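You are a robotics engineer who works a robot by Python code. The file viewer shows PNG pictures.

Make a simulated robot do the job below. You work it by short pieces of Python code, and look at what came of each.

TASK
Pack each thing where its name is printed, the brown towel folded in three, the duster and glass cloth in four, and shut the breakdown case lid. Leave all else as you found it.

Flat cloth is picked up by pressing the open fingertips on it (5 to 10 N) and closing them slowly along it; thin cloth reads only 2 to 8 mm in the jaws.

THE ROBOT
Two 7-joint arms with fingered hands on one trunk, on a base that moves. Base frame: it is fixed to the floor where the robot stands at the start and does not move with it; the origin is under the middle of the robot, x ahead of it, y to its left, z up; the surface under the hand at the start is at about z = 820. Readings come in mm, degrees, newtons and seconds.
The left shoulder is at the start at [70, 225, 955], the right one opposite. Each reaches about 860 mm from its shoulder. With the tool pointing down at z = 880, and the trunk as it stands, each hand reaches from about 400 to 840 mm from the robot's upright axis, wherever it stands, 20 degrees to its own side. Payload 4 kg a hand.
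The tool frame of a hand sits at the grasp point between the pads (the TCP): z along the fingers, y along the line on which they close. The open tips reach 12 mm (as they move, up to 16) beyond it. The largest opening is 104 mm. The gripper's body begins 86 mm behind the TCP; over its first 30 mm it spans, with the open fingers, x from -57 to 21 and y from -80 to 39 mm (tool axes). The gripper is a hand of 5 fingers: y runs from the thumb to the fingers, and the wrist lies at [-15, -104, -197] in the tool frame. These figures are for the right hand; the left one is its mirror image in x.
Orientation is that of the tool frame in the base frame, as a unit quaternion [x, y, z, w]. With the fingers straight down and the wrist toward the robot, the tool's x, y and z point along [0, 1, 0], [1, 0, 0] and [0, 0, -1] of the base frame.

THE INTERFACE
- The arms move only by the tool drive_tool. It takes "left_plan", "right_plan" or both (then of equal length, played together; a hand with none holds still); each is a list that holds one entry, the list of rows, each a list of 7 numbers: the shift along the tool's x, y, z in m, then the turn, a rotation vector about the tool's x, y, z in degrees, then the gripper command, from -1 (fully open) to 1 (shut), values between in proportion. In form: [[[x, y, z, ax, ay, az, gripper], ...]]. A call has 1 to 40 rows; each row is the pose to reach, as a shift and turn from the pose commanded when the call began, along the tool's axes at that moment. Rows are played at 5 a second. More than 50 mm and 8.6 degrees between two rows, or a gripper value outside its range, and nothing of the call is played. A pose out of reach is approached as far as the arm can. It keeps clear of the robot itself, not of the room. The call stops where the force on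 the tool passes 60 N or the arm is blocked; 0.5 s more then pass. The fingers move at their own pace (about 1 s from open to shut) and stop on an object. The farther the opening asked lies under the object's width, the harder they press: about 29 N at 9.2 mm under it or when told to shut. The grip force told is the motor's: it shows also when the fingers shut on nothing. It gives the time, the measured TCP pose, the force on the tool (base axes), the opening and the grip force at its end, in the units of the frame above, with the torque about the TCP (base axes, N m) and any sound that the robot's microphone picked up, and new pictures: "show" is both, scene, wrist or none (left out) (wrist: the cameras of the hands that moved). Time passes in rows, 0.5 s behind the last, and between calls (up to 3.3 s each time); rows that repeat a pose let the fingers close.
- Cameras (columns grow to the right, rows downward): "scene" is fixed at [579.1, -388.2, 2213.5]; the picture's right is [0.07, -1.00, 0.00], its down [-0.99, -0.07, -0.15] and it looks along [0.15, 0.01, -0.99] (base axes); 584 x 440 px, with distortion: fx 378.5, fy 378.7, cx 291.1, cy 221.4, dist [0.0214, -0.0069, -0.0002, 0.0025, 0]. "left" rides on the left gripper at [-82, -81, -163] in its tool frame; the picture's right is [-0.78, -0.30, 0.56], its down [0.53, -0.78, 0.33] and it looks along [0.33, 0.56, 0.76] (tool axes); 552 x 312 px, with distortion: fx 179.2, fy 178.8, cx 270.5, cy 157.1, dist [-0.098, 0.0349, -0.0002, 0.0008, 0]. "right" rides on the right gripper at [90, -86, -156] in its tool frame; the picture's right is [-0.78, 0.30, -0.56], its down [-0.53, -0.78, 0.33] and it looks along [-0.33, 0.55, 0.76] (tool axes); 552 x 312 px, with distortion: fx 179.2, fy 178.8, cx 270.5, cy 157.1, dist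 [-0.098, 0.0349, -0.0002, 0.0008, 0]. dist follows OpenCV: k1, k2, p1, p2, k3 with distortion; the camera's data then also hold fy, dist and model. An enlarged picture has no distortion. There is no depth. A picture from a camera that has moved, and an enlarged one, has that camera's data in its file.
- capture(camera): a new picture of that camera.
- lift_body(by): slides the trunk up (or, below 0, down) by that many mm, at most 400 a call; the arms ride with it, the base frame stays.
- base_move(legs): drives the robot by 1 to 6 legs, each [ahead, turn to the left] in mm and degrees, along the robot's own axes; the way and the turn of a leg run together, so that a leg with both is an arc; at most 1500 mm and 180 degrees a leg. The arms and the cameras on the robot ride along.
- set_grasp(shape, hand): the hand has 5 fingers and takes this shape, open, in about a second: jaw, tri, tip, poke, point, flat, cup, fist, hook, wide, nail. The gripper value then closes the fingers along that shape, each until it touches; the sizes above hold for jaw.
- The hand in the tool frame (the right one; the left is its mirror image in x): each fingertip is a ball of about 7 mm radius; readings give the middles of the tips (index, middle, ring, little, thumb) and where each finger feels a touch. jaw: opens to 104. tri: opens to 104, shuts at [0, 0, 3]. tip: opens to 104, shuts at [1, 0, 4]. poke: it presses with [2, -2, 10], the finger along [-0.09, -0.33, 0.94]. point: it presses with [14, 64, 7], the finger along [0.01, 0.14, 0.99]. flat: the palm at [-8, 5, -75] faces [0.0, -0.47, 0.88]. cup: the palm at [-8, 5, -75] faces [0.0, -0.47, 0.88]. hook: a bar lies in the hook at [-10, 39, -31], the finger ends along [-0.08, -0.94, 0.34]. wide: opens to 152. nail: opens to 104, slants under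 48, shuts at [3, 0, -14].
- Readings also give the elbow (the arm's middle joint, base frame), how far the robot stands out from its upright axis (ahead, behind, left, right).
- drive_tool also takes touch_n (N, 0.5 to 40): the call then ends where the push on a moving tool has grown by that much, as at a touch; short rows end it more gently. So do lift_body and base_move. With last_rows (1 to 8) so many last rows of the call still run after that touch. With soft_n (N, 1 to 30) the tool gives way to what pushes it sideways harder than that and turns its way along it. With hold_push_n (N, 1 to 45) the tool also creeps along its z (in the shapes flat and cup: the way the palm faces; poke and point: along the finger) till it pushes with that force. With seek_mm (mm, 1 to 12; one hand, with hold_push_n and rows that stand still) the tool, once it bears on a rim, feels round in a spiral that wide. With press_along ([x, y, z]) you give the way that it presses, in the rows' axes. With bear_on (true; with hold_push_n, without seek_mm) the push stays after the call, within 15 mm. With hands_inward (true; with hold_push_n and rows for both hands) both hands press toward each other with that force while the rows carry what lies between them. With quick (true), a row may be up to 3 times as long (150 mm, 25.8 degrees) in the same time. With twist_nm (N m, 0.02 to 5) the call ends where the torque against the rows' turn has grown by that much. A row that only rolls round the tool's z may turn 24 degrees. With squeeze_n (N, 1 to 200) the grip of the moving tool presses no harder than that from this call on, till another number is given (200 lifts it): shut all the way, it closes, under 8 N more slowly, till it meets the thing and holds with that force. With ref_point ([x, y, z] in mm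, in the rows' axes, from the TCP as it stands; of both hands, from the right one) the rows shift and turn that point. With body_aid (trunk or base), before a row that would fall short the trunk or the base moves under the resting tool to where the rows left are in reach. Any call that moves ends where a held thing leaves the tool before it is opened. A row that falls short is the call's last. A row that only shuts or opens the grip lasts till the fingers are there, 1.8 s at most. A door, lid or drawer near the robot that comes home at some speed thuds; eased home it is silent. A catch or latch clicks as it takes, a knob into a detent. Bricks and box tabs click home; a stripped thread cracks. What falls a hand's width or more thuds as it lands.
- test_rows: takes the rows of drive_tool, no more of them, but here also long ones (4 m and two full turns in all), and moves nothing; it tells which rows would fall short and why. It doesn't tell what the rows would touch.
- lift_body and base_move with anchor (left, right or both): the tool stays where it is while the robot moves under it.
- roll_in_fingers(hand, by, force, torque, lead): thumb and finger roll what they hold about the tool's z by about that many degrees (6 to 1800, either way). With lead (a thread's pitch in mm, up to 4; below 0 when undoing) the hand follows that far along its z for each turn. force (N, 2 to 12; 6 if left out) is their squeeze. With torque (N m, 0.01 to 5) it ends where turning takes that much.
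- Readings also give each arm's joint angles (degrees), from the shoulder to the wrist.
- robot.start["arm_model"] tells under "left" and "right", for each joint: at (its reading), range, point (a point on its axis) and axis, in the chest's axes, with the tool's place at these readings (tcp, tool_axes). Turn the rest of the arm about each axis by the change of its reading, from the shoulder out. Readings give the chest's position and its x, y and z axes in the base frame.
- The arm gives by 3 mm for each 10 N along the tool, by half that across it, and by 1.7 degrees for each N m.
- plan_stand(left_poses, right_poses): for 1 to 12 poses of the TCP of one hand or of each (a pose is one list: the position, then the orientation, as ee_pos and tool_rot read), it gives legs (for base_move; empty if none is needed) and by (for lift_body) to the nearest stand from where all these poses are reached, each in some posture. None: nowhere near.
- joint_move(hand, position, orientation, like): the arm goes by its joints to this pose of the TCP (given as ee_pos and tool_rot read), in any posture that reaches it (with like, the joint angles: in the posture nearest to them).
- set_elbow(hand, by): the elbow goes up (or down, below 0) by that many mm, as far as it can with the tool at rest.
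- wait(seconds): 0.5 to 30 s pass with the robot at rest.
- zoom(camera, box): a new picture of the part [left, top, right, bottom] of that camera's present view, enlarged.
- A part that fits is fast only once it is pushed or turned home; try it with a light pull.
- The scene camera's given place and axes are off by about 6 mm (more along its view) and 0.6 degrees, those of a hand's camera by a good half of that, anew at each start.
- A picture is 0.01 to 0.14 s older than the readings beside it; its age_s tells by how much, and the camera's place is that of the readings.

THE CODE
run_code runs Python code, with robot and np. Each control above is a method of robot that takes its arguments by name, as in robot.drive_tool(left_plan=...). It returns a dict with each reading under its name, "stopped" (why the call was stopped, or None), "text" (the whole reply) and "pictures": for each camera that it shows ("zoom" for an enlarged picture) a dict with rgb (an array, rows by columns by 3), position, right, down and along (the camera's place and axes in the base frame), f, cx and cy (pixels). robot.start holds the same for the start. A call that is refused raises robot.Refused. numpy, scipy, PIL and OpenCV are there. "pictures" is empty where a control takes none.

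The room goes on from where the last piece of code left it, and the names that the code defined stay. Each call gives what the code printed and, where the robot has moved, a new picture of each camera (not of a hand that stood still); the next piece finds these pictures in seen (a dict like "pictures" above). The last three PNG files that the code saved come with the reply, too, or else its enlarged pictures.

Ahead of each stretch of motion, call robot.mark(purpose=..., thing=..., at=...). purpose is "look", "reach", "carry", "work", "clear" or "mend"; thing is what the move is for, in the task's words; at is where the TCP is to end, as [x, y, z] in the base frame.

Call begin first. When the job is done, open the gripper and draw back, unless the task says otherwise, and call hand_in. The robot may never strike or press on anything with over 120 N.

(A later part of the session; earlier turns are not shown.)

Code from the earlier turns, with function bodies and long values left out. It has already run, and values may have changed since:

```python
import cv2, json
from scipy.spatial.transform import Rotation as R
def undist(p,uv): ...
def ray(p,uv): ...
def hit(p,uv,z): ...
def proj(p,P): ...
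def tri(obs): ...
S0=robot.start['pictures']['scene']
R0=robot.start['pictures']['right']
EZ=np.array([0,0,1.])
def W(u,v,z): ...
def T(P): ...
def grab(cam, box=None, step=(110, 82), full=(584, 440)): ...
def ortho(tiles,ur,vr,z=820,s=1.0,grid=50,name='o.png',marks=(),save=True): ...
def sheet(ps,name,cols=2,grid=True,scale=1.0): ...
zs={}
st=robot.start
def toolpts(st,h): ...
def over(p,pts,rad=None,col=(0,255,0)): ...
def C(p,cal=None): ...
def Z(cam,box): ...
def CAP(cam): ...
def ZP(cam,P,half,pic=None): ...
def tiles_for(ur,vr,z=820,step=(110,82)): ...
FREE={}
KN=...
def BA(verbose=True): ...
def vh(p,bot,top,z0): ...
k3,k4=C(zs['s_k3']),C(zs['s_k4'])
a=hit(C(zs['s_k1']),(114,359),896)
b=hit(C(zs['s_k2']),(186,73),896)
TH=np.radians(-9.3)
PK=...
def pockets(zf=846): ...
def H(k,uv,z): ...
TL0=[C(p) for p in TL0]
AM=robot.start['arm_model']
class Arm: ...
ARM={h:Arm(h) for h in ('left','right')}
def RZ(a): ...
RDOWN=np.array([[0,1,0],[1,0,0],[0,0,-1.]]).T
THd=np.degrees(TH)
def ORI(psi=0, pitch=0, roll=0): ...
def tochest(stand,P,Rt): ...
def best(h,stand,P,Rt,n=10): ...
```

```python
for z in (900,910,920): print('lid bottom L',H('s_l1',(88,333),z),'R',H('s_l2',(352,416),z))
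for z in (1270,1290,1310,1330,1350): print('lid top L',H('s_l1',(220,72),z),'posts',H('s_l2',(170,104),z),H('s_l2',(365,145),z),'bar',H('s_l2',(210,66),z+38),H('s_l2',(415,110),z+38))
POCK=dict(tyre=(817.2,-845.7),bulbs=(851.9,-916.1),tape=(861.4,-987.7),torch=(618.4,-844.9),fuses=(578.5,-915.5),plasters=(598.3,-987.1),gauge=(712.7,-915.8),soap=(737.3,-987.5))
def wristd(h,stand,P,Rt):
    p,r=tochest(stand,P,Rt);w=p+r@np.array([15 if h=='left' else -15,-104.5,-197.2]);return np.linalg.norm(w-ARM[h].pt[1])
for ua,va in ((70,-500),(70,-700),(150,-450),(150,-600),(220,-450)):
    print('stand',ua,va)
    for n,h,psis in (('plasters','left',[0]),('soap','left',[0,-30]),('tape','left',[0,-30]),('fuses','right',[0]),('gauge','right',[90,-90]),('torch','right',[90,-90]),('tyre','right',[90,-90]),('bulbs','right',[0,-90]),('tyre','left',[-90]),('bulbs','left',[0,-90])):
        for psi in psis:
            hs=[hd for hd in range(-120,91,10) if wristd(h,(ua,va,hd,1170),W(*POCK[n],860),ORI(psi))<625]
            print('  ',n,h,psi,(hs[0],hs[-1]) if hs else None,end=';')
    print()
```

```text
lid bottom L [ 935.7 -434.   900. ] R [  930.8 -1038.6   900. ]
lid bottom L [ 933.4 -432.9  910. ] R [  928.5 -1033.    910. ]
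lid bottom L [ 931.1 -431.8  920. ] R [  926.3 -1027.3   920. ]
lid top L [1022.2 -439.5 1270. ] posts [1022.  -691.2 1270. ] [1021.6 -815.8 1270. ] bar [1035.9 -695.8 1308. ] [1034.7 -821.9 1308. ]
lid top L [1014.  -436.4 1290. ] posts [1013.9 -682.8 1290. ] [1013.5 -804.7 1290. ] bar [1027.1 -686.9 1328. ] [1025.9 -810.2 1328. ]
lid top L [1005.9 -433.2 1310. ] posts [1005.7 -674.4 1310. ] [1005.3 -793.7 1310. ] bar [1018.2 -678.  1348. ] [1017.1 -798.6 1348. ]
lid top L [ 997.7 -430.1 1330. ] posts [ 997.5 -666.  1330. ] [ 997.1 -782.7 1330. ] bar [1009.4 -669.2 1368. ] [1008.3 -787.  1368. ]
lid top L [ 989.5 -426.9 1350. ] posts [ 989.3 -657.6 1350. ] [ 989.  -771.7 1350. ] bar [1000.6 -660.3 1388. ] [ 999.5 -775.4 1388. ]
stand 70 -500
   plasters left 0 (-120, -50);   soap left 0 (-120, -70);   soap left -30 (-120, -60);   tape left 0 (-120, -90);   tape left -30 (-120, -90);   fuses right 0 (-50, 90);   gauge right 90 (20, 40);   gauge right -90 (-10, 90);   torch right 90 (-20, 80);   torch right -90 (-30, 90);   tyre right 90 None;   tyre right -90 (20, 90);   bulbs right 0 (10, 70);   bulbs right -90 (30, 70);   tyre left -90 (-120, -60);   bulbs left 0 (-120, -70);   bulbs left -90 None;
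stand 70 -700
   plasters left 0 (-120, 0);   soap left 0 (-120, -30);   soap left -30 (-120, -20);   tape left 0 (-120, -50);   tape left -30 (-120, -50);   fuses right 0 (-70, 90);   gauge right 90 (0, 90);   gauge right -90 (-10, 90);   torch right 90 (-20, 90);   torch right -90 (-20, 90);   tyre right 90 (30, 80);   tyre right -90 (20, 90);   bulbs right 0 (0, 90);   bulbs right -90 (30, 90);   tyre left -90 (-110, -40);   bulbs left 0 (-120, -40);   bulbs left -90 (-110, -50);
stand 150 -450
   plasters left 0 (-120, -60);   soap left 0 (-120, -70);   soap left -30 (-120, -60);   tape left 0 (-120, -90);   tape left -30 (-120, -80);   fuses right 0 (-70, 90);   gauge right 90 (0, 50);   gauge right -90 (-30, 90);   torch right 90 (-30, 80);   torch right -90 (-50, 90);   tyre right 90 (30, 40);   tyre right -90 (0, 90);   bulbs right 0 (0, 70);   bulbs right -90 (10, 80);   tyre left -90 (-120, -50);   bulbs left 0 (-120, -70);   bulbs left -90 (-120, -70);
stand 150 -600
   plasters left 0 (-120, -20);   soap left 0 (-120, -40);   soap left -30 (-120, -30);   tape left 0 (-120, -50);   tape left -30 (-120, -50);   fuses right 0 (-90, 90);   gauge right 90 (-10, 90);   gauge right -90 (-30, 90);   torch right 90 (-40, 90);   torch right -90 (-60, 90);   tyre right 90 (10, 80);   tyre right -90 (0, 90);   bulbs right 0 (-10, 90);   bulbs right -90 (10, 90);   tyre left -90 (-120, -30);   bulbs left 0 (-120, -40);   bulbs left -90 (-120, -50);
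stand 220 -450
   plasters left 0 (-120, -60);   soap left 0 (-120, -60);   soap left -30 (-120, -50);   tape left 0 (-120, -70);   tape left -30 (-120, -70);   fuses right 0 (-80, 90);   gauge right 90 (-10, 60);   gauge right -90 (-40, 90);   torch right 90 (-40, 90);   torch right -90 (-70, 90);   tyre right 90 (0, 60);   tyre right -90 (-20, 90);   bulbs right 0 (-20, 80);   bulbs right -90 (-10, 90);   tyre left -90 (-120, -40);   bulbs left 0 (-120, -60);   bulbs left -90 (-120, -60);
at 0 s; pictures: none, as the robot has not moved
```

```python
from scipy.spatial.transform import Slerp
ST=dict(robot.start)
def upd(r):
    global LAST
    LAST=r
    for k,v in r.items():
        if k not in('pictures','text'): ST[k]=v
    return r
def pose(h): return np.array(ST[h+'_ee_pos'],float),R.from_quat(ST[h+'_tool_rot']).as_matrix()
def stand():
    c=np.array(ST['chest position'],float);a=np.array(ST['chest axes'],float)[0];t=T(c);return (t[0],t[1],np.degrees(np.arctan2(a[1],a[0]))-THd,t[2])
GR={'left':-1.,'right':-1.}
def G(w,full=104): return float(np.clip(1-2*w/full,-1,1))
def rep(hs=('left',),tips=True):
    print('t',ST['clock'],'stopped:',LAST.get('stopped'),'stand',np.round(stand(),1).tolist())
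    for h in hs:
        p,Rm=pose(h);y=T(Rm[:,1])
        print(h,'uvz',T(p),'psi %.1f'%np.degrees(np.arctan2(y[1],y[0])),'z',np.round(T(Rm[:,2]),2).tolist(),'F',T(np.array(ST[h+'_wrist_force'],float)),'w',ST[h+'_width'],'gf',ST[h+'_gripper_force'],'q',np.round(ST[h+'_joint angles']).astype(int).tolist(),'elb',T(np.array(ST[h+'_elbow'],float)).round().tolist())
        if tips: print('   tips',ST[h+'_fingertips'])
    for k in LAST:
        if k not in robot.start and k!='pictures' and 'torque' not in k: print('   ',k,LAST[k])
def dense(p0,R0,g0,wps,blend):
    P=[p0]+[np.array(w[0],float) for w in wps];Rs=[R0]
    for w in wps: Rs.append(Rs[-1] if w[1] is None else w[1])
    gs=[g0]
    for w in wps: gs.append(gs[-1] if len(w)<3 or w[2] is None else w[2])
    n=len(wps);t=np.linspace(0,n,n*100+1);P=np.array(P)
    X=np.stack([np.interp(t,np.arange(n+1),P[:,k]) for k in range(3)],1)
    for i in range(1,n):
        la=np.linalg.norm(P[i]-P[i-1]);lb=np.linalg.norm(P[i+1]-P[i])
        if la<1e-3 or lb<1e-3 or blend<=0: continue
        fa=min(.5,blend/la);fb=min(.5,blend/lb);A=P[i]+(P[i-1]-P[i])*fa;B=P[i]+(P[i+1]-P[i])*fb
        m=(t>=i-fa)&(t<=i+fb);s=np.where(t[m]<i,.5*(t[m]-i+fa)/fa,.5+.5*(t[m]-i)/fb)[:,None]
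        X[m]=(1-s)**2*A+2*s*(1-s)*P[i]+s**2*B
    return t,X,Slerp(np.arange(n+1),R.from_matrix(np.array(Rs)))(t),np.interp(t,np.arange(n+1),gs)
def plan(left=None,right=None,v=45,w=8,blend=40,hold=0,ease=True):
    D={h:dense(*pose(h),GR[h],wp,blend) for h,wp in (('left',left),('right',right)) if wp}
    t=next(iter(D.values()))[0];n=int(round(t[-1]));vs=np.broadcast_to(np.array(v,float),(n,))[np.minimum((t[:-1]+1e-9).astype(int),n-1)]
    ds=np.full(len(t)-1,1e-6)
    for t_,X,Rr,g in D.values():
        ds=np.maximum.reduce([ds,np.linalg.norm(np.diff(X,axis=0),axis=1)/vs,np.degrees((Rr[:-1].inv()*Rr[1:]).magnitude())/w,np.abs(np.diff(g))/.5])
    s=np.r_[0,np.cumsum(ds)];L=s[-1]
    N=max(1,int(np.ceil(L)));st_=np.ones(N)
    if ease and L>1.2:
        while True:
            st_=np.ones(N);st_[0]=.55;st_[-1]=.4
            if N>3: st_[-2]=.8
            if st_.sum()>=L: break
            N+=1
    ss=np.cumsum(st_)/st_.sum()*L;ti=np.interp(ss,s,t);out={}
    for h,(t_,X,Rr,g) in D.items():
        Pn=np.stack([np.interp(ti,t,X[:,k]) for k in range(3)],1);Rn=Slerp(t,Rr)(np.clip(ti,0,t[-1])).as_matrix();gn=np.interp(ti,t,g)
        o=[(Pn[i],Rn[i],gn[i]) for i in range(N)];out[h]=o+[o[-1]]*hold
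    return out
def rows(h,seq):
    p0,R0=pose(h)
    return [[*(R0.T@(p-p0)/1000).tolist(),*np.degrees(R.from_matrix(R0.T@Rm).as_rotvec()).tolist(),float(np.clip(g,-1,1))] for p,Rm,g in seq]
def test(pl):
    r=robot.test_rows(**{h+'_plan':[rows(h,s[:40])] for h,s in pl.items()});print(len(next(iter(pl.values()))),'rows:',r['text'][:600]);return r
def run(pl,**kw):
    n=len(next(iter(pl.values())));k=int(np.ceil(n/40));m=int(np.ceil(n/k))
    for i in range(0,n,m):
        r=upd(robot.drive_tool(**{h+'_plan':[rows(h,s[i:i+m])] for h,s in pl.items()},**kw))
        for h,s in pl.items(): GR[h]=float(s[min(n,i+m)-1][2])
        if r.get('stopped'): break
    return r
def mark(purpose,thing,P): robot.mark(purpose=purpose,thing=thing,at=[float(round(x,1)) for x in P])
def SIDE(phi,al=0):
    z=RZ(THd+phi)@np.array([np.cos(np.radians(al)),0,-np.sin(np.radians(al))]);y=RZ(THd+phi)@np.array([0,1.,0]);return np.c_[np.cross(y,z),y,z]
def show(h,stand_,P,Rt,n=16):
    p,r=tochest(stand_,P,Rt);ss=ARM[h].sols(p,r,n);Rc=RZ(THd+stand_[2]);o=[]
    for sg in (-1,1):
        s2=[q for q in ss if np.sign(q[5])==sg]
        if s2:
            q=max(s2,key=ARM[h].margin);o.append('%s m%d elb%s'%(np.round(q).astype(int).tolist(),ARM[h].margin(q),T(Rc@ARM[h].fk(q)[2][3]+W(stand_[0],stand_[1],stand_[3])).round().astype(int).tolist()))
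    return ' | '.join(o) or 'none'
print(stand())
s0=(0,0,9.3,1235)
print('start',show('left',s0,*pose('left')));print('startR',show('right',s0,*pose('right')))
for phi in (-85,-65,-45): print(phi,show('left',s0,W(426,247,903),SIDE(phi,8)))
s1=(70,-650,-90,1235);s2=(70,-100,-90,1235)
for n,psi in (('torch',-90),('gauge',-90),('tyre',-90),('plasters',0),('soap',0),('tape',0),('bulbs',0),('fuses',0)): print(n,show('left',s1,W(*POCK[n],860),ORI(psi)))
for n,P,Rt,s_ in (('gauge',W(466,46,840),ORI(9),s2),('pl',W(567,163,850),ORI(6),s2),('soap',W(590,65,850),ORI(20),s2),('can',W(707,181,905),SIDE(10,8),s2),('fuses',W(405,-392,850),ORI(-74),s1),('fuses',W(405,-392,850),ORI(106),s1),('tape',W(450,-734,850),ORI(0),s1),('bulbs',W(478,-243,850),ORI(26),s1)): print('pick',n,show('left',s_,P,Rt))
```

```text
(np.float64(0.18121076117102536), np.float64(0.13100633586135296), np.float64(9.3), np.float64(954.9))
start [47, 72, -54, 117, 50, -63, 47] m26 elb[75, 553, 1163] | [93, 74, -108, 117, -128, 52, -122] m26 elb[89, 559, 1235]
startR [71, 34, -64, 117, 45, -99, 68] m16 elb[400, -335, 1151] | [76, 36, -71, 117, -131, 95, -108] m19 elb[403, -342, 1175]
-85 [-5, 21, 7, 94, 103, -63, 0] m43 elb[6, 349, 927] | [63, 62, -117, 94, 50, 43, 97] m29 elb[131, 538, 1152]
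-65 [-13, 1, 19, 107, 84, -56, 5] m24 elb[-27, 237, 910] | [9, 63, -56, 107, 65, 23, 68] m36 elb[23, 523, 1077]
-45 [-23, 29, -12, 116, -51, -5, 157] m14 elb[-89, 372, 961] | [39, 62, -100, 116, 112, 58, 31] m28 elb[89, 530, 1100]
torch [-55, 25, 60, 114, 78, -61, -38] m11 elb[452, -488, 1059] | [38, 119, -107, 114, 68, 16, 14] m28 elb[593, -628, 1344]
gauge [90, 117, -123, 91, 124, -27, -52] m24 elb[597, -585, 1225] | [17, 109, -84, 91, 40, 22, 54] m37 elb[613, -696, 1322]
tyre [131, 74, 121, 63, -109, -60, -132] m26 elb[617, -783, 1277] | [24, 102, -101, 63, 34, 45, 62] m44 elb[621, -695, 1281]
plasters [99, 88, -135, 117, 42, -82, 135] m12 elb[624, -745, 1225] | [11, 88, -46, 117, -139, 84, -47] m24 elb[624, -738, 1214]
soap [72, 4, 106, 96, -57, -43, -21] m26 elb[336, -1030, 1128] | [97, 17, 129, 96, 127, 18, 125] m18 elb[404, -1031, 1259]
tape [82, 30, 119, 67, -84, -28, -16] m28 elb[476, -992, 1189] | [-19, 79, 1, 67, -132, 59, -96] m31 elb[619, -718, 1170]
bulbs [64, 25, 104, 79, -53, -48, -25] m42 elb[450, -980, 1102] | [92, 36, 125, 79, 114, 23, 130] m21 elb[504, -976, 1235]
fuses [94, -6, 134, 129, -17, -34, -75] m12 elb[275, -1050, 1243] | [-7, 100, -43, 129, -143, 77, -30] m14 elb[622, -740, 1278]
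pick gauge [96, 109, 132, 132, -38, -92, -158] m12 elb[602, -49, 1210] | [0, 67, -144, 132, 159, 107, 49] m3 elb[593, -154, 1093]
pick pl [100, 107, 112, 105, -46, -82, -131] m32 elb[605, -58, 1207] | [-32, -19, 124, 105, -127, 72, 157] m4 elb[204, 10, 973]
pick soap [130, 88, 91, 123, -29, -72, -125] m21 elb[625, -165, 1231] | [6, 94, -143, 123, 150, 71, 52] m4 elb[625, -153, 1244]
pick can [-4, -6, 126, 98, -39, -17, 130] m17 elb[278, -137, 907] | [-1, -4, 129, 98, 148, 15, -59] m16 elb[288, -150, 905]
pick fuses [124, 126, 75, 90, -83, -112, 159] m3 elb[551, -543, 1123] | [124, 126, 75, 90, 97, 112, -21] m3 elb[551, -543, 1123]
pick fuses [99, 97, 123, 128, -20, -35, -66] m16 elb[620, -664, 1215] | [0, -14, 143, 128, 161, 97, -131] m3 elb[229, -701, 912]
pick tape none
pick bulbs [98, 130, 112, 88, -48, -75, -118] m17 elb[537, -498, 1195] | [-34, -17, 143, 88, -129, 73, 152] m4 elb[208, -527, 981]
at 0 s; pictures: none, as the robot has not moved
```

```python
mark('reach','torch',W(426,247,903))
upd(robot.lift_body(by=245,anchor='both'));print(LAST['text'][:1500]);rep(('left','right'))
Rs=SIDE(-80,6);Pt=W(427,246.5,902)-Rs[:,2]*4
pl=plan(left=[(Pt-Rs[:,2]*62+EZ*6,Rs,G(70))]);test(pl)
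```

```text
clock: 4.1
left_ee_pos: [513.1, 330.2, 960.4]
left_tool_rot: [0.706, 0.708, -0.001, -0.001]
left_wrist_force: [0.0, -0.2, 0.4]
left_wrist_torque: [0.02, 0.13, 0.04]
left_width: 103.8
left_gripper_force: 0.0
left_shape: jaw
left_fingertips: [[-6.2, 58.2, 3.0], [10.3, 59.2, 4.2], [28.4, 60.1, -0.7], [43.2, 57.4, -18.5], [0.5, -59.6, 2.0]]
left_joint angles: [27.2, 59.7, -20.0, 118.6, 48.7, -81.0, 34.9]
left_elbow: [165.0, 506.0, 1052.0]
right_ee_pos: [525.8, -97.4, 1054.5]
right_tool_rot: [0.706, 0.708, -0.001, -0.001]
right_wrist_force: [0.8, 0.4, 0.6]
right_wrist_torque: [0.07, -0.01, 0.05]
right_width: 103.5
right_gripper_force: 0.0
right_shape: jaw
right_fingertips: [[5.5, 57.5, 3.0], [-10.4, 58.6, 3.8], [-28.7, 59.8, 0.4], [-43.1, 56.6, -19.6], [-0.4, -59.5, 2.6]]
right_joint angles: [87.9, 37.0, -77.3, 116.1, -122.6, 92.4, -105.2]
right_elbow: [345.0, -408.0, 1192.0]
trunk travel left (down, up): [-695.0, 245.0]
robot x, y, heading: [-3.6, -2.3, -0.2]
stands out: [600.0, 270.0, 590.0, 480.0]
chest position: [-0.0, 0.1, 1197.1]
chest axes: [[1.0, 0.0, 0.0], [0.0, 1.0, -0.0001], [0.0, 0.0001, 1.0]]
t 4.1 stopped: None stand [-0.0, 0.1, 9.3, 1197.1]
left uvz [453.  408.8 960.4] psi 9.5 z [-0.0, -0.0, -1.0] F [ 0.  -0.2  0.4] w 103.8 gf 0.0 q [27, 60, -20, 119, 49, -81, 35] elb [81.0, 526.0, 1052.0]
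   tips [[-6.2, 58.2, 3.0], [10.3, 59.2, 4.2], [28.4, 60.1, -0.7], [43.2, 57.4, -18.5], [0.5, -59.6, 2.0]]
right uvz [ 534.6  -11.1 1054.5] psi 9.5 z [-0.0, -0.0, -1.0] F [0.7 0.5 0.6] w 103.5 gf 0.0 q [88, 37, -77, 116, -123, 92, -105] elb [406.0, -347.0, 1192.0]
   tips [[5.5, 57.5, 3.0], [-10.4, 58.6, 3.8], [-28.7, 59.8, 0.4], [-43.1, 56.6, -19.6], [-0.4, -59.5, 2.6]]
12 rows: every row is in reach
left fingertips at the last pose, as now bent (base frame): [[519.0, 237.0, 922.0], [520.0, 238.0, 905.0], [521.0, 244.0, 888.0], [518.0, 264.0, 875.0], [402.0, 237.0, 916.0]]
at 4 s; pictures: scene
```

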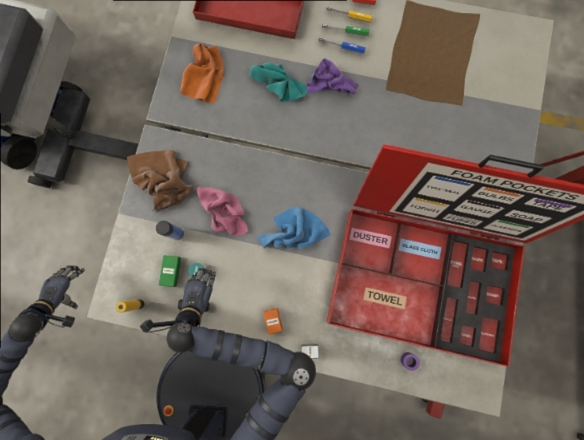

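```python
run(pl);rep()
def frame(p,segs,col=(0,255,0)):
    q=dict(p);im=np.ascontiguousarray(p['rgb']).copy()
    for sg in segs:
        sg=np.array(sg,float)
        if p.get('dist') is not None: sg=np.vstack([np.linspace(sg[i],sg[i+1],8) for i in range(len(sg)-1)])
        if ((sg-p['position'])@p['along']).min()<5: continue
        uv=proj(p,sg)
        if np.abs(uv).max()>2e4: continue
        cv2.polylines(im,[np.round(uv*16).astype(np.int32)],False,col,1,cv2.LINE_AA,4)
    q['rgb']=im;return q
def circ(c,ax,r,n=48):
    ax=np.array(ax,float);a=np.cross(ax,[.3,.5,.81]);a/=np.linalg.norm(a);b=np.cross(ax,a);t=np.linspace(0,2*np.pi,n)
    return c+r*(np.cos(t)[:,None]*a+np.sin(t)[:,None]*b)
def cyl(c,ax,r,L): return [circ(c+np.array(ax)*s*L/2,ax,r) for s in (-1,1)]
def box(c,Rm,d):
    d=np.array(d)/2;f=lambda *s:c+Rm@(d*np.array(s))
    o=[[f(-1,-1,k),f(1,-1,k),f(1,1,k),f(-1,1,k),f(-1,-1,k)] for k in(-1,1)]
    return o+[[f(i,j,-1),f(i,j,1)] for i in(-1,1) for j in(-1,1)]
def tips(h): return toolpts(ST,h)[0]
def HC(h='left'):
    p=CAP(h);p['tool']=pose(h);return p
L1=HC();tc=W(426.3,246.9,895)
zs['l1a']=ZP('left',tc+EZ*20,130,L1);zs['s1a']=ZP('scene',tc,45)
sheet([over(frame(L1,cyl(tc,EZ,17.5,150)),tips('left'),7),frame(zs['l1a'],cyl(tc,EZ,17.5,150)),over(frame(zs['s1a'],cyl(tc,EZ,17.5,150)),tips('left'),7)],'o1.png')
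```

```text
t 6.9 stopped: None stand [0.1, 0.1, 9.3, 1197.0]
left uvz [415.6 311.5 915.6] psi 10.0 z [0.17, -0.98, -0.11] F [0.2 2.  1.9] w 68.8 gf 0.0 q [-9, 32, 11, 98, 114, -57, 4] elb [-20.0, 403.0, 919.0]
   tips [[-5.9, 40.6, 3.7], [11.3, 42.0, 4.2], [26.9, 42.4, -0.2], [43.0, 45.6, -13.0], [-0.4, -40.6, 2.6]]
    left joints allow a turn about the tool's z of [100.0, -180.0]
at 7 s; pictures: scene, left, o1.png
```

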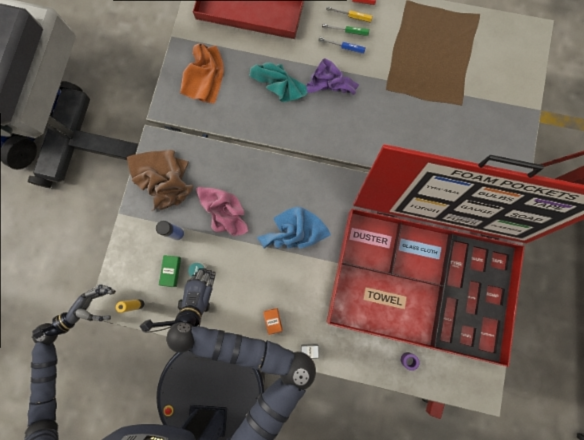

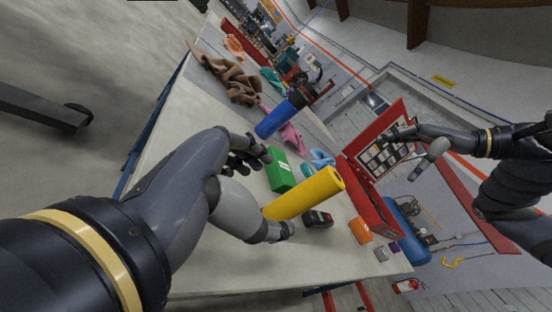

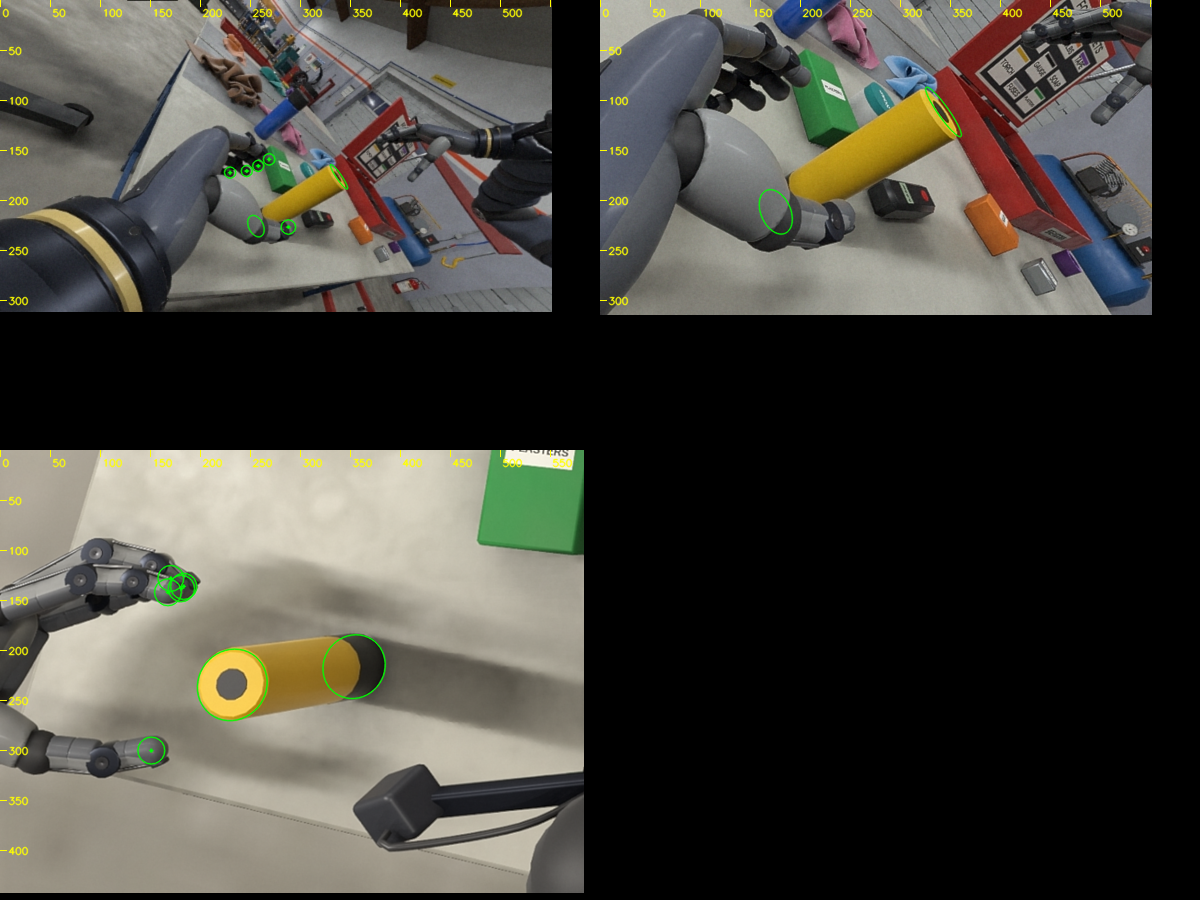

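```python
zs['l1b']=ZP('left',W(470,150,900),50,L1);zs['l1c']=ZP('left',W(460,-400,850),46,L1);zs['l1d']=Z('left',[270,230,420,312]);zs['l1e']=Z('left',[80,40,280,200]);zs['l1f']=ZP('left',W(950,-730,1130),60,L1);zs['l1g']=ZP('left',W(590,130,860),46,L1)
sheet([zs[k] for k in('l1b','l1c','l1d','l1e')],'o1.png');sheet([zs[k] for k in('l1f','l1g')],'o2.png')
```

```text
at 7 s; pictures: o1.png, o2.png
```

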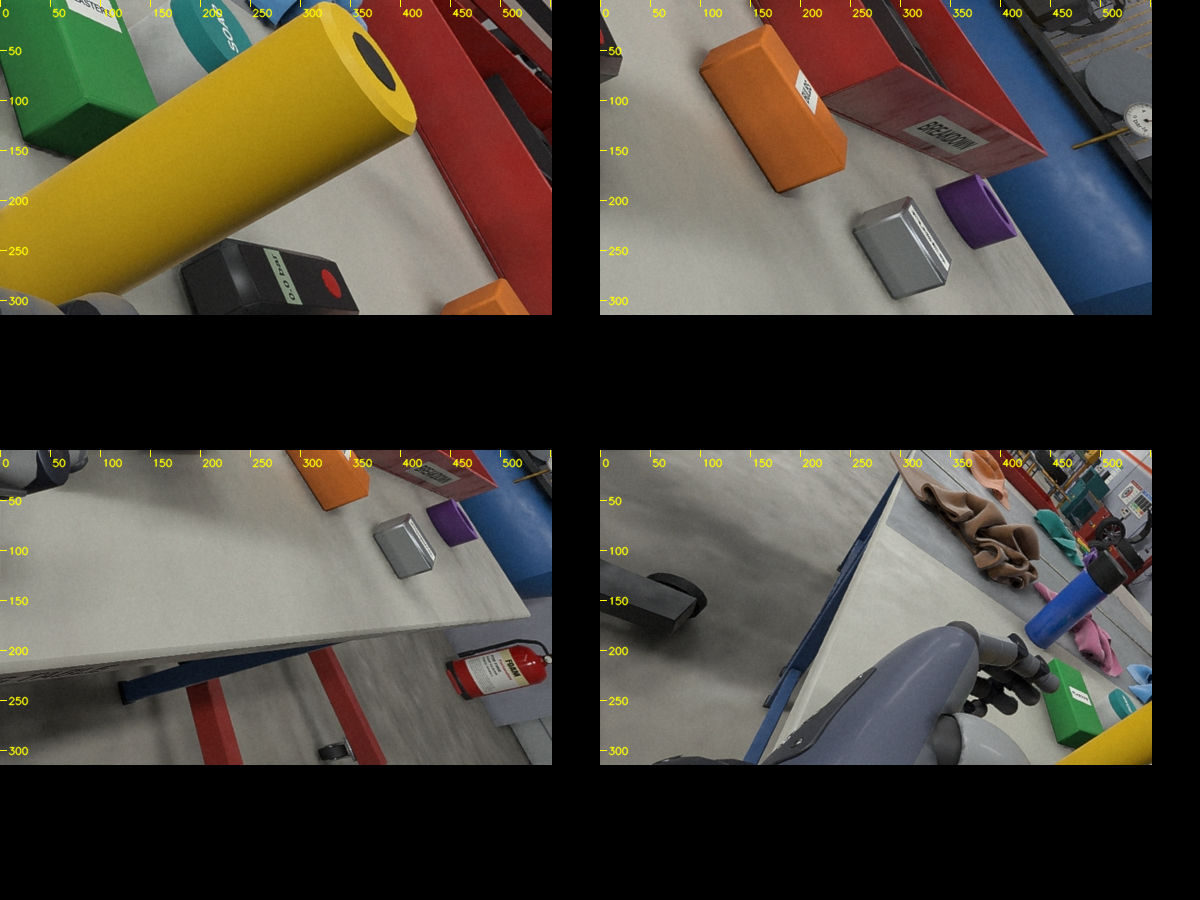

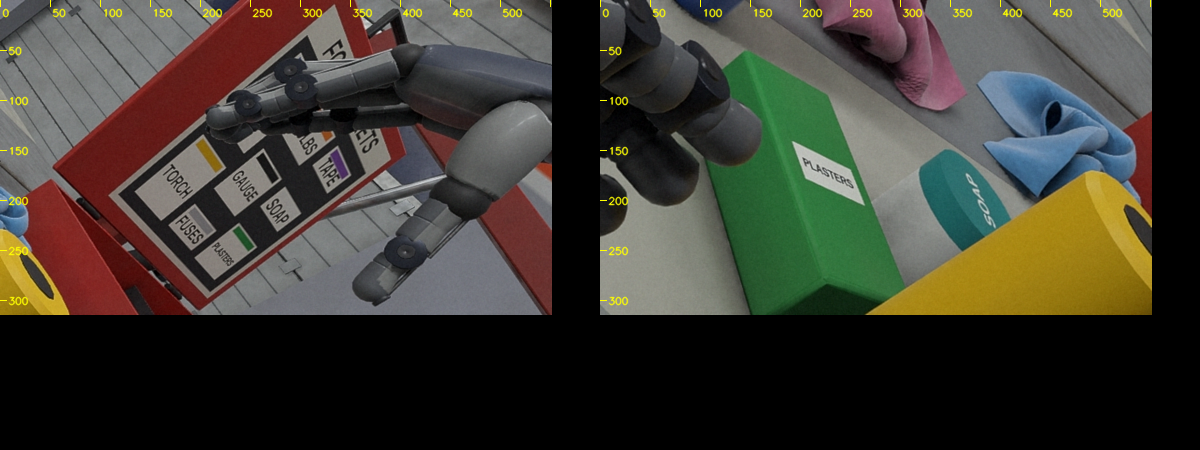

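```python
FREE['torch']['obs'].append((zs['l1b'],(374,60),.7))
FREE['gbtn']=dict(obs=[(zs['l1b'],(331,284),.7),(zs['r_g2'],(323,167),.7)])
for i,uv in enumerate([(193,141),(245,164),(264,206),(208,181)]): FREE['pl%d'%i]['obs'].append((zs['l1g'],uv,.7))
FREE['caseFLtop']['obs'].append((zs['l1c'],(298,63),1.5))
FREE['caseBLtop']=dict(obs=[(zs['s_k2'],(186,72),1),(zs['l1f'],(52,181),2)])
FREE['lidBL']=dict(obs=[(zs['s_l1'],(87,334),1.5),(zs['l1f'],(54,162),2)])
KN.append((zs['s1a'],(152,300),tips('left')[4],1.2))
BA();pockets()
print('table leg foot',H('l1d',(122,243),0),'crane legs',H('l1d',(200,235),100),H('l1d',(220,310),100),H('l1d',(320,200),100),'extinguisher',H('l1d',(455,230),0))
print('left legs',H('l1e',(168,250),0),H('l1e',(240,118),0))
print('torch',H('s_torch',(184,221),970),H('l1b',(374,60),970))
```

```text
pl0 [573.4 183.9 856.5] [0.8 0.3 0.1 0.6]
pl1 [578.8 146.5 856. ] [0.7 0.4 1.2 1.9]
pl2 [560.3 143.6 855.3] [0.3 0.3 0.3 0.1]
pl3 [555.6 181.5 856. ] [0.3 0.3 0.7 1.2]
bu0 [ 477.6 -222.   866. ] [0.5 0.4]
bu1 [ 493.4 -256.6  866.1] [0.1 0.1]
bu2 [ 477.  -263.9  866.5] [0. 0.]
bu3 [ 460.8 -229.5  866.8] [0. 0.]
torch [426.5 247.3 968.6] [0.3 0.3 0.2]
soap [590.3  64.2 864.8] [0.1 0.2]
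tabFL [342.3 420.9 819.7] [0.6 0.6]
matL [731.7 417.2 820.3] [0.2 0.4 0.2]
twFL [ 664.1 -544.3  826.7] [0.  0.1]
twNR [ 619.5 -693.3  826.1] [0.1 0.6]
caseFLtop [ 513.9 -431.9  895.2] [0.1 0.6 0.5]
caseFLbot [ 514.2 -431.2  821.5] [0.1 0.4]
gbtn [470.7  17.7 851.4] [0.2 0.2]
caseBLtop [ 923.7 -434.7  896. ] [0.6 3. ]
lidBL [ 935.  -432.1  909.7] [2.4 5.6]
scene [-1.03, -0.84, -13.06, 0.05, -0.44, 0.95]
left [-2.87, -1.81, 2.59, -0.13, 0.15, 0.19]
right [-2.3, 2.16, 4.94, -0.4, -0.31, -0.28]
tyre  [[898.6, -821.0], [899.0, -874.2], [735.7, -873.8], [735.8, -820.5]]
bulbs  [[893.6, -891.5], [893.6, -944.4], [810.1, -944.3], [810.4, -891.3]]
tape  [[890.1, -960.9], [890.6, -1018.4], [832.6, -1018.2], [832.4, -960.9]]
torch  [[694.8, -826.9], [694.9, -866.6], [541.4, -865.8], [541.5, -826.7]]
fuses  [[609.7, -893.9], [609.9, -941.1], [546.4, -940.4], [546.6, -893.5]]
plasters  [[654.3, -959.5], [654.2, -1018.7], [541.8, -959.1]]
gauge [[768.9, -897.9], [769.2, -937.3]] [[656.0, -937.3], [656.3, -897.9]]
soap [[766.7, -959.8], [767.0, -1019.1]] [[707.2, -1018.7], [708.0, -960.0]]
table leg foot [  383.1 -1038.      0. ] crane legs [  365.3 -1214.1   100. ] [  235.9 -1196.9   100. ] [  393.6 -2046.6   100. ] extinguisher [  205.5 -3903.3     0. ]
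left legs [1058.4  395.4   -0. ] [1843.8  386.4   -0. ]
torch [426.4 246.7 970. ] [422.7 254.2 970. ]
at 7 s; pictures: none, as the robot has not moved
```

```python
tc=W(426.5,247.2,894.3)
Pt=tc+EZ*8-Rs[:,2]*3.0
mark('reach','torch',Pt)
pl=plan(left=[(Pt,Rs,G(52))],v=28);pl['left']+=[(Pt,Rs,G(36)),(Pt,Rs,1),(Pt,Rs,1)]
run(pl,squeeze_n=20);rep();print(LAST['text'][-700:])
L2=HC();zs['l2a']=ZP('left',tc+EZ*10,110,L2);zs['s2a']=ZP('scene',tc,35)
sheet([over(frame(zs['l2a'],cyl(tc,EZ,17.5,149)),tips('left'),7),over(frame(zs['s2a'],cyl(tc,EZ,17.5,149)),tips('left'),7)],'o1.png')
```

```text
t 9.6 stopped: None stand [0.2, 0.1, 9.3, 1197.0]
left uvz [426.2 250.1 903.1] psi 9.9 z [0.17, -0.98, -0.11] F [0.4 2.3 1.6] w 31.6 gf 20.1 q [-9, 27, 4, 103, 108, -51, 6] elb [-18.0, 379.0, 904.0]
   tips [[-5.6, 22.4, 4.1], [11.2, 22.8, 2.5], [27.3, 22.0, -0.4], [42.7, 20.4, -12.3], [-1.0, -19.8, 1.4]]
    left_mean force [0.4, 2.42, 1.67]
    left_touch [[-5.4, 18.0, 4.0], [9.9, 18.2, 4.6], [27.4, 16.7, 1.0], None, [-0.2, -15.8, 2.2]]
    right_mean force [0.76, -0.03, -0.36]
    left joints allow a turn about the tool's z of [150.0, -200.0]
t_wrist_force: [0.7, -0.4, -0.3]
right_mean force: [0.76, -0.03, -0.36]
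right_wrist_torque: [0.05, 0.04, 0.08]
right_width: 103.5
right_gripper_force: 0.1
right_shape: jaw
right_fingertips: [[5.5, 57.5, 3.0], [-10.4, 58.6, 3.8], [-28.7, 59.8, 0.4], [-43.1, 56.6, -19.6], [-0.4, -59.5, 2.6]]
right_joint angles: [88.0, 36.9, -77.3, 116.0, -122.5, 92.4, -105.2]
right_elbow: [346.0, -408.0, 1192.0]
left joints allow a turn about the tool's z of: [150.0, -200.0]
trunk travel left (down, up): [-695.0, 245.0]
robot x, y, heading: [-3.6, -2.3, -0.2]
stands out: [600.0, 270.0, 440.0, 480.0]
chest position: [0.2, 0.1, 1197.0]
chest axes: [[1.0, 0.0, -0.0002], [0.0, 1.0, -0.0001], [0.0002, 0.0001, 1.0]]
at 10 s; pictures: scene, left, o1.png
```

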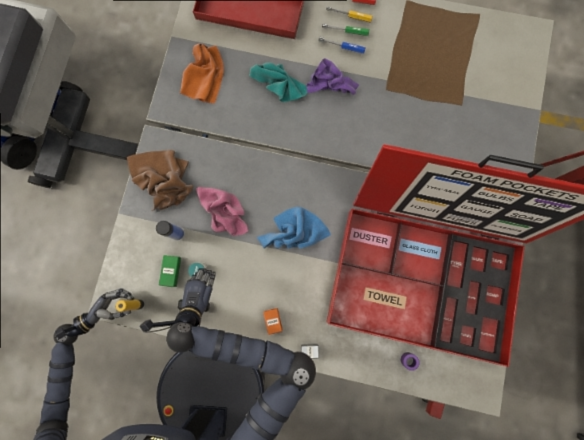

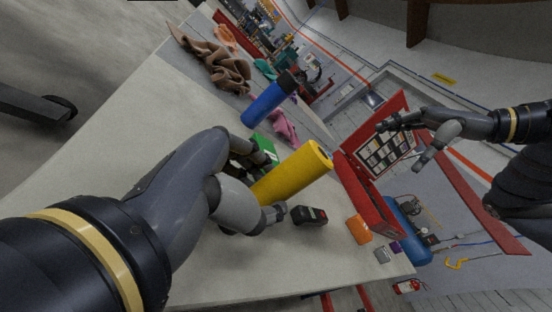

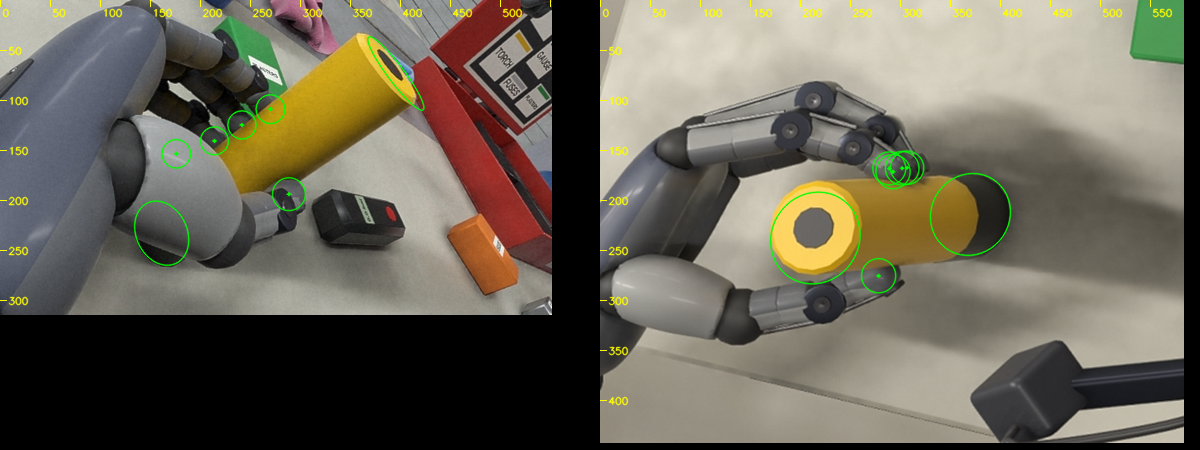

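```python
top,e=tri([(C(zs['l2a']),(390,66)),(C(zs['s2a']),(214,228))]);bot=hit(C(zs['s2a']),(369.5,214.5),820.3)
p,Rm=pose('left');print(T(top),e,T(bot))
def cylframe(top_t,bot_t):
    X=(bot_t-top_t)/np.linalg.norm(bot_t-top_t);Y=np.array([0,1.,0]);Y=Y-X*(X@Y);Y/=np.linalg.norm(Y);return (top_t+bot_t)/2,np.c_[X,Y,np.cross(X,Y)]
HELD=cylframe(Rm.T@(top-p),Rm.T@(bot-p));print(HELD[0],HELD[1][:,0].round(3).tolist())
def toolfor(Pobj,Robj,held=None):
    c,Ro=held or HELD;Rt=Robj@Ro.T;return Pobj-Rt@c,Rt
def objpose(h='left'):
    p,Rm=pose(h);return p+Rm@HELD[0],Rm@HELD[1]
def restand(P,Rt,s_from,s_to):
    # same pose relative to the robot, expressed at another stand
    Rr=RZ(s_to[2]-s_from[2]);return W(s_to[0],s_to[1],0)+Rr@(P-W(s_from[0],s_from[1],0)),Rr@Rt
POCK={k:(a,b-1.7) for k,(a,b) in POCK.items()}
A=(130,-580,-77.4,1197)
Ph,Rh=toolfor(W(*POCK['torch'],965),ORI(-90));Pc,Rc=restand(Ph,Rh,A,stand());print(T(Pc))
pl=plan(left=[(p+EZ*45,Rm),(Pc,Rc)],blend=30);test(pl)
mark('carry','torch',toolfor(W(*POCK['torch'],855),ORI(-90))[0])
run(pl);rep()
upd(robot.base_move(legs=[[0,A[2]-stand()[2]]]));rep();print(ST['robot x, y, heading'])
Rr=HC('right');L3=HC();sheet([Rr,L3],'o1.png')
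```

```text
[429.6 248.6 968.3] [0.2 0.2] [426.3 247.1 820.3]
[8.5 1.3 3.4] [0.993, -0.028, 0.113]
[292.4 463.7 967.4]
14 rows: every row is in reach
left fingertips at the last pose, as now bent (base frame): [[385.0, 400.0, 962.0], [389.0, 416.0, 965.0], [391.0, 432.0, 970.0], [394.0, 446.0, 983.0], [344.0, 415.0, 965.0]]
t 12.8 stopped: None stand [0.3, 0.2, 9.3, 1199.5]
left uvz [292.3 464.3 966.9] psi -4.9 z [0.01, 0.1, -0.99] F [ 1.1 -0.8 -0.9] w 28.2 gf 20.2 q [-38, 58, 48, 135, 66, -74, 3] elb [-103.0, 502.0, 1062.0]
   tips [[-4.9, 21.7, 4.1], [10.6, 22.2, 3.7], [27.2, 21.6, 1.0], [42.9, 19.6, -12.2], [0.0, -20.9, 2.7]]
    left_touch [[-4.9, 18.2, 3.7], [10.4, 17.5, 4.0], [26.8, 15.8, 0.9], None, [-0.4, -16.2, 3.2]]
    left joints allow a turn about the tool's z of [200.0, -30.0]
t 17.0 stopped: None stand [0.6, -0.0, -77.6, 1199.5]
left uvz [ 479.1 -267.2  966.5] psi -91.8 z [0.1, -0.0, -0.99] F [ 0.7  0.7 -0.7] w 28.2 gf 19.9 q [-38, 58, 47, 135, 66, -74, 3] elb [496.0, 130.0, 1062.0]
   tips [[-4.9, 21.7, 4.1], [10.6, 22.2, 3.7], [27.2, 21.6, 1.0], [42.9, 19.6, -12.2], [0.0, -20.9, 2.7]]
    left_touch [[-5.4, 17.7, 4.2], [10.7, 17.1, 4.0], [27.5, 16.5, 1.5], None, [-0.4, -15.4, 1.6]]
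[-2.4, 2.8, -87.1]
at 17 s; pictures: scene, right, left, o1.png
```

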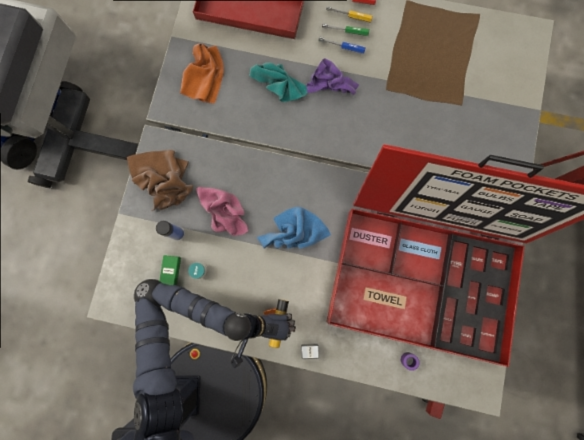

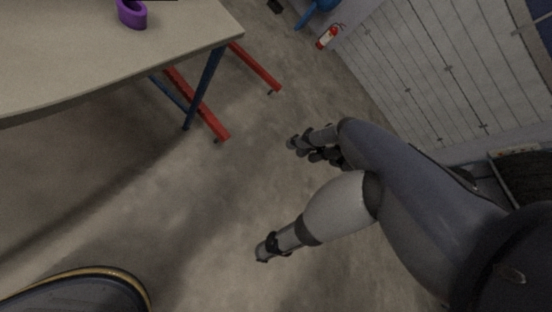

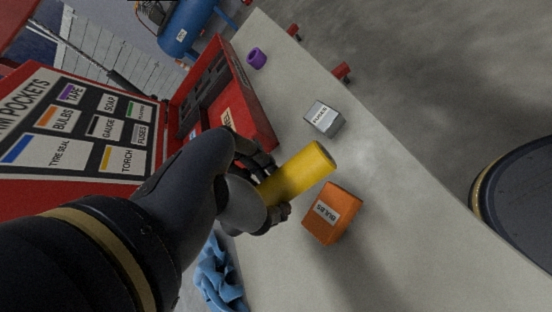

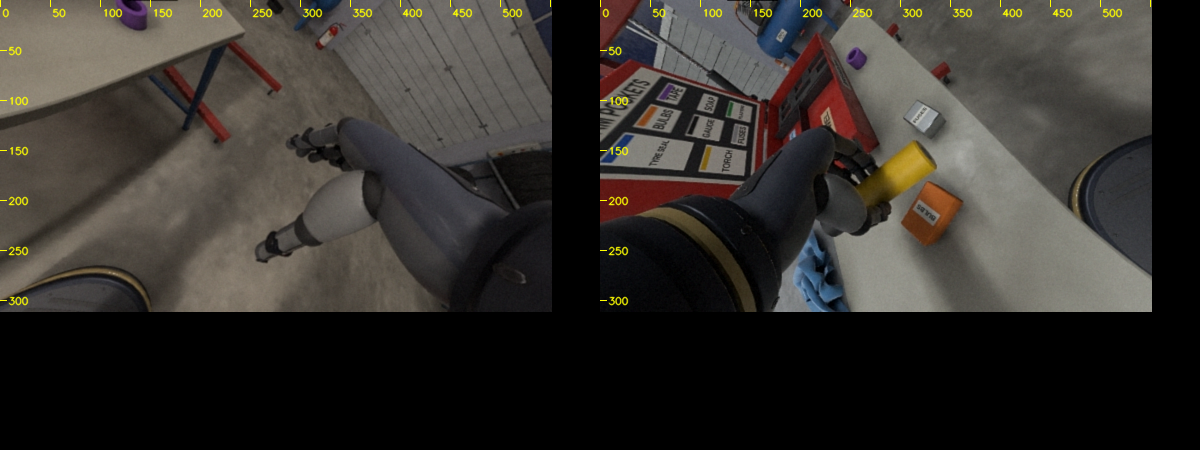

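```python
upd(robot.base_move(legs=[[592,0]]));rep();print(ST['robot x, y, heading'])
PSZ=dict(tyre=(163,53.1),bulbs=(83.3,53),tape=(57.7,57.3),torch=(153.3,39.3),fuses=(63.1,47),plasters=(112.4,59.2),gauge=(112.7,39.3),soap=(59.3,59))
ZF=846
def prect(n,z=None):
    (u,v),(a,b)=POCK[n],PSZ[n];return [W(u+i*a/2,v+j*b/2,z or ZF) for i,j in((1,1),(1,-1),(-1,-1),(-1,1),(1,1))]
def allp(): return [prect(n) for n in POCK]
L4=HC();c,Ro=objpose()
zs['l4a']=ZP('left',W(620,-920,846),75,L4);zs['l4b']=ZP('left',c,85,L4);zs['s4a']=ZP('scene',c,42)
sheet([frame(L4,allp()),frame(zs['l4a'],allp()),frame(zs['l4b'],cyl(c,Ro[:,0],17.5,148.5)),frame(zs['s4a'],cyl(c,Ro[:,0],17.5,148.5))],'o1.png')
```

```text
t 20.2 stopped: None stand [131.7, -584.7, -77.0, 1199.5]
left uvz [ 612.7 -846.6  965.8] psi -91.2 z [0.1, 0.0, -0.99] F [-0.1  1.1 -0.3] w 28.2 gf 20.3 q [-38, 58, 47, 135, 66, -74, 4] elb [626.0, -448.0, 1062.0]
   tips [[-4.9, 21.7, 4.1], [10.6, 22.2, 3.7], [27.2, 21.6, 1.0], [42.9, 19.6, -12.2], [0.0, -20.9, 2.7]]
    left_touch [[-5.1, 17.6, 3.2], [11.3, 17.4, 3.7], [26.6, 15.6, 0.9], None, [0.3, -16.5, 1.9]]
[33.0, -596.1, -86.2]
at 20 s; pictures: scene, right, left, o1.png
```

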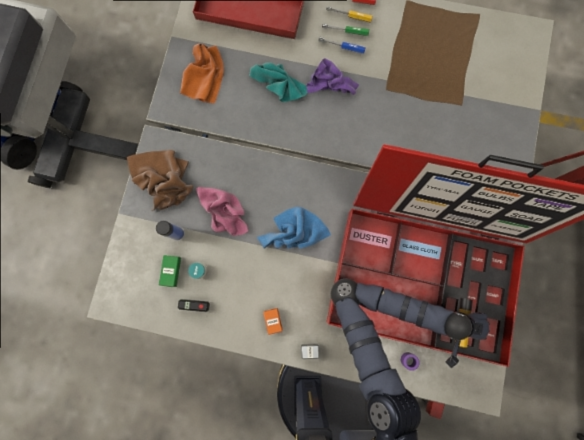

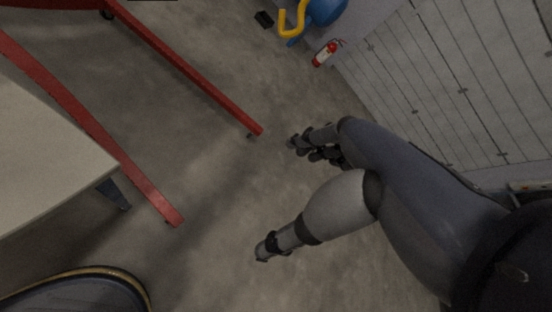

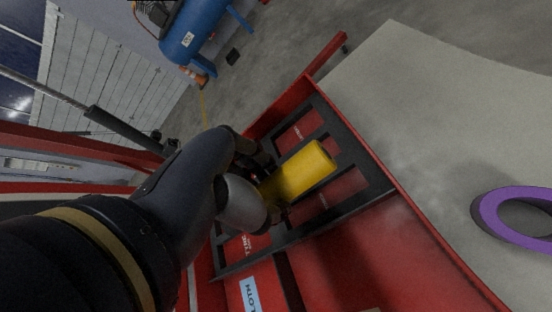

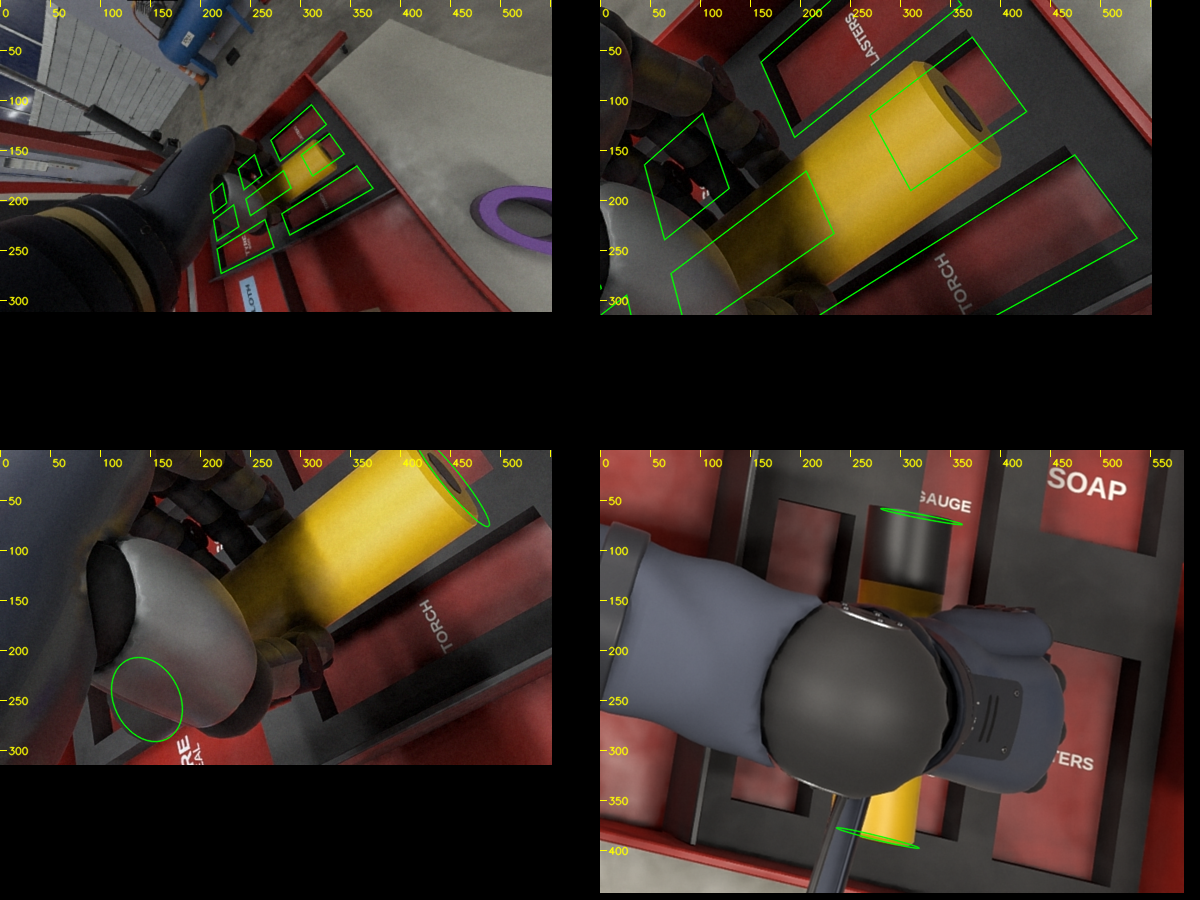

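```python
def br(p,g=0.6):
    q=dict(p);q['rgb']=(255*(p['rgb']/255.)**g).astype(np.uint8);return q
zs['l4c']=ZP('left',W(560,-880,846),46,L4);zs['l4d']=ZP('left',W(600,-990,846),46,L4);zs['l4e']=ZP('left',W(750,-820,846),50,L4);zs['l4f']=ZP('left',c-Ro[:,0]*45,50,L4)
sheet([br(zs[k]) for k in('l4c','l4d','l4e','l4f')],'o1.png')
zs['s4b']=ZP('scene',W(467,47,850),26);zs['s4c']=ZP('scene',W(590,65,866),20)
sheet([br(zs['s4a'],.8),br(zs['s4b']),zs['s4c']],'o2.png')
```

```text
at 20 s; pictures: o1.png, o2.png
```

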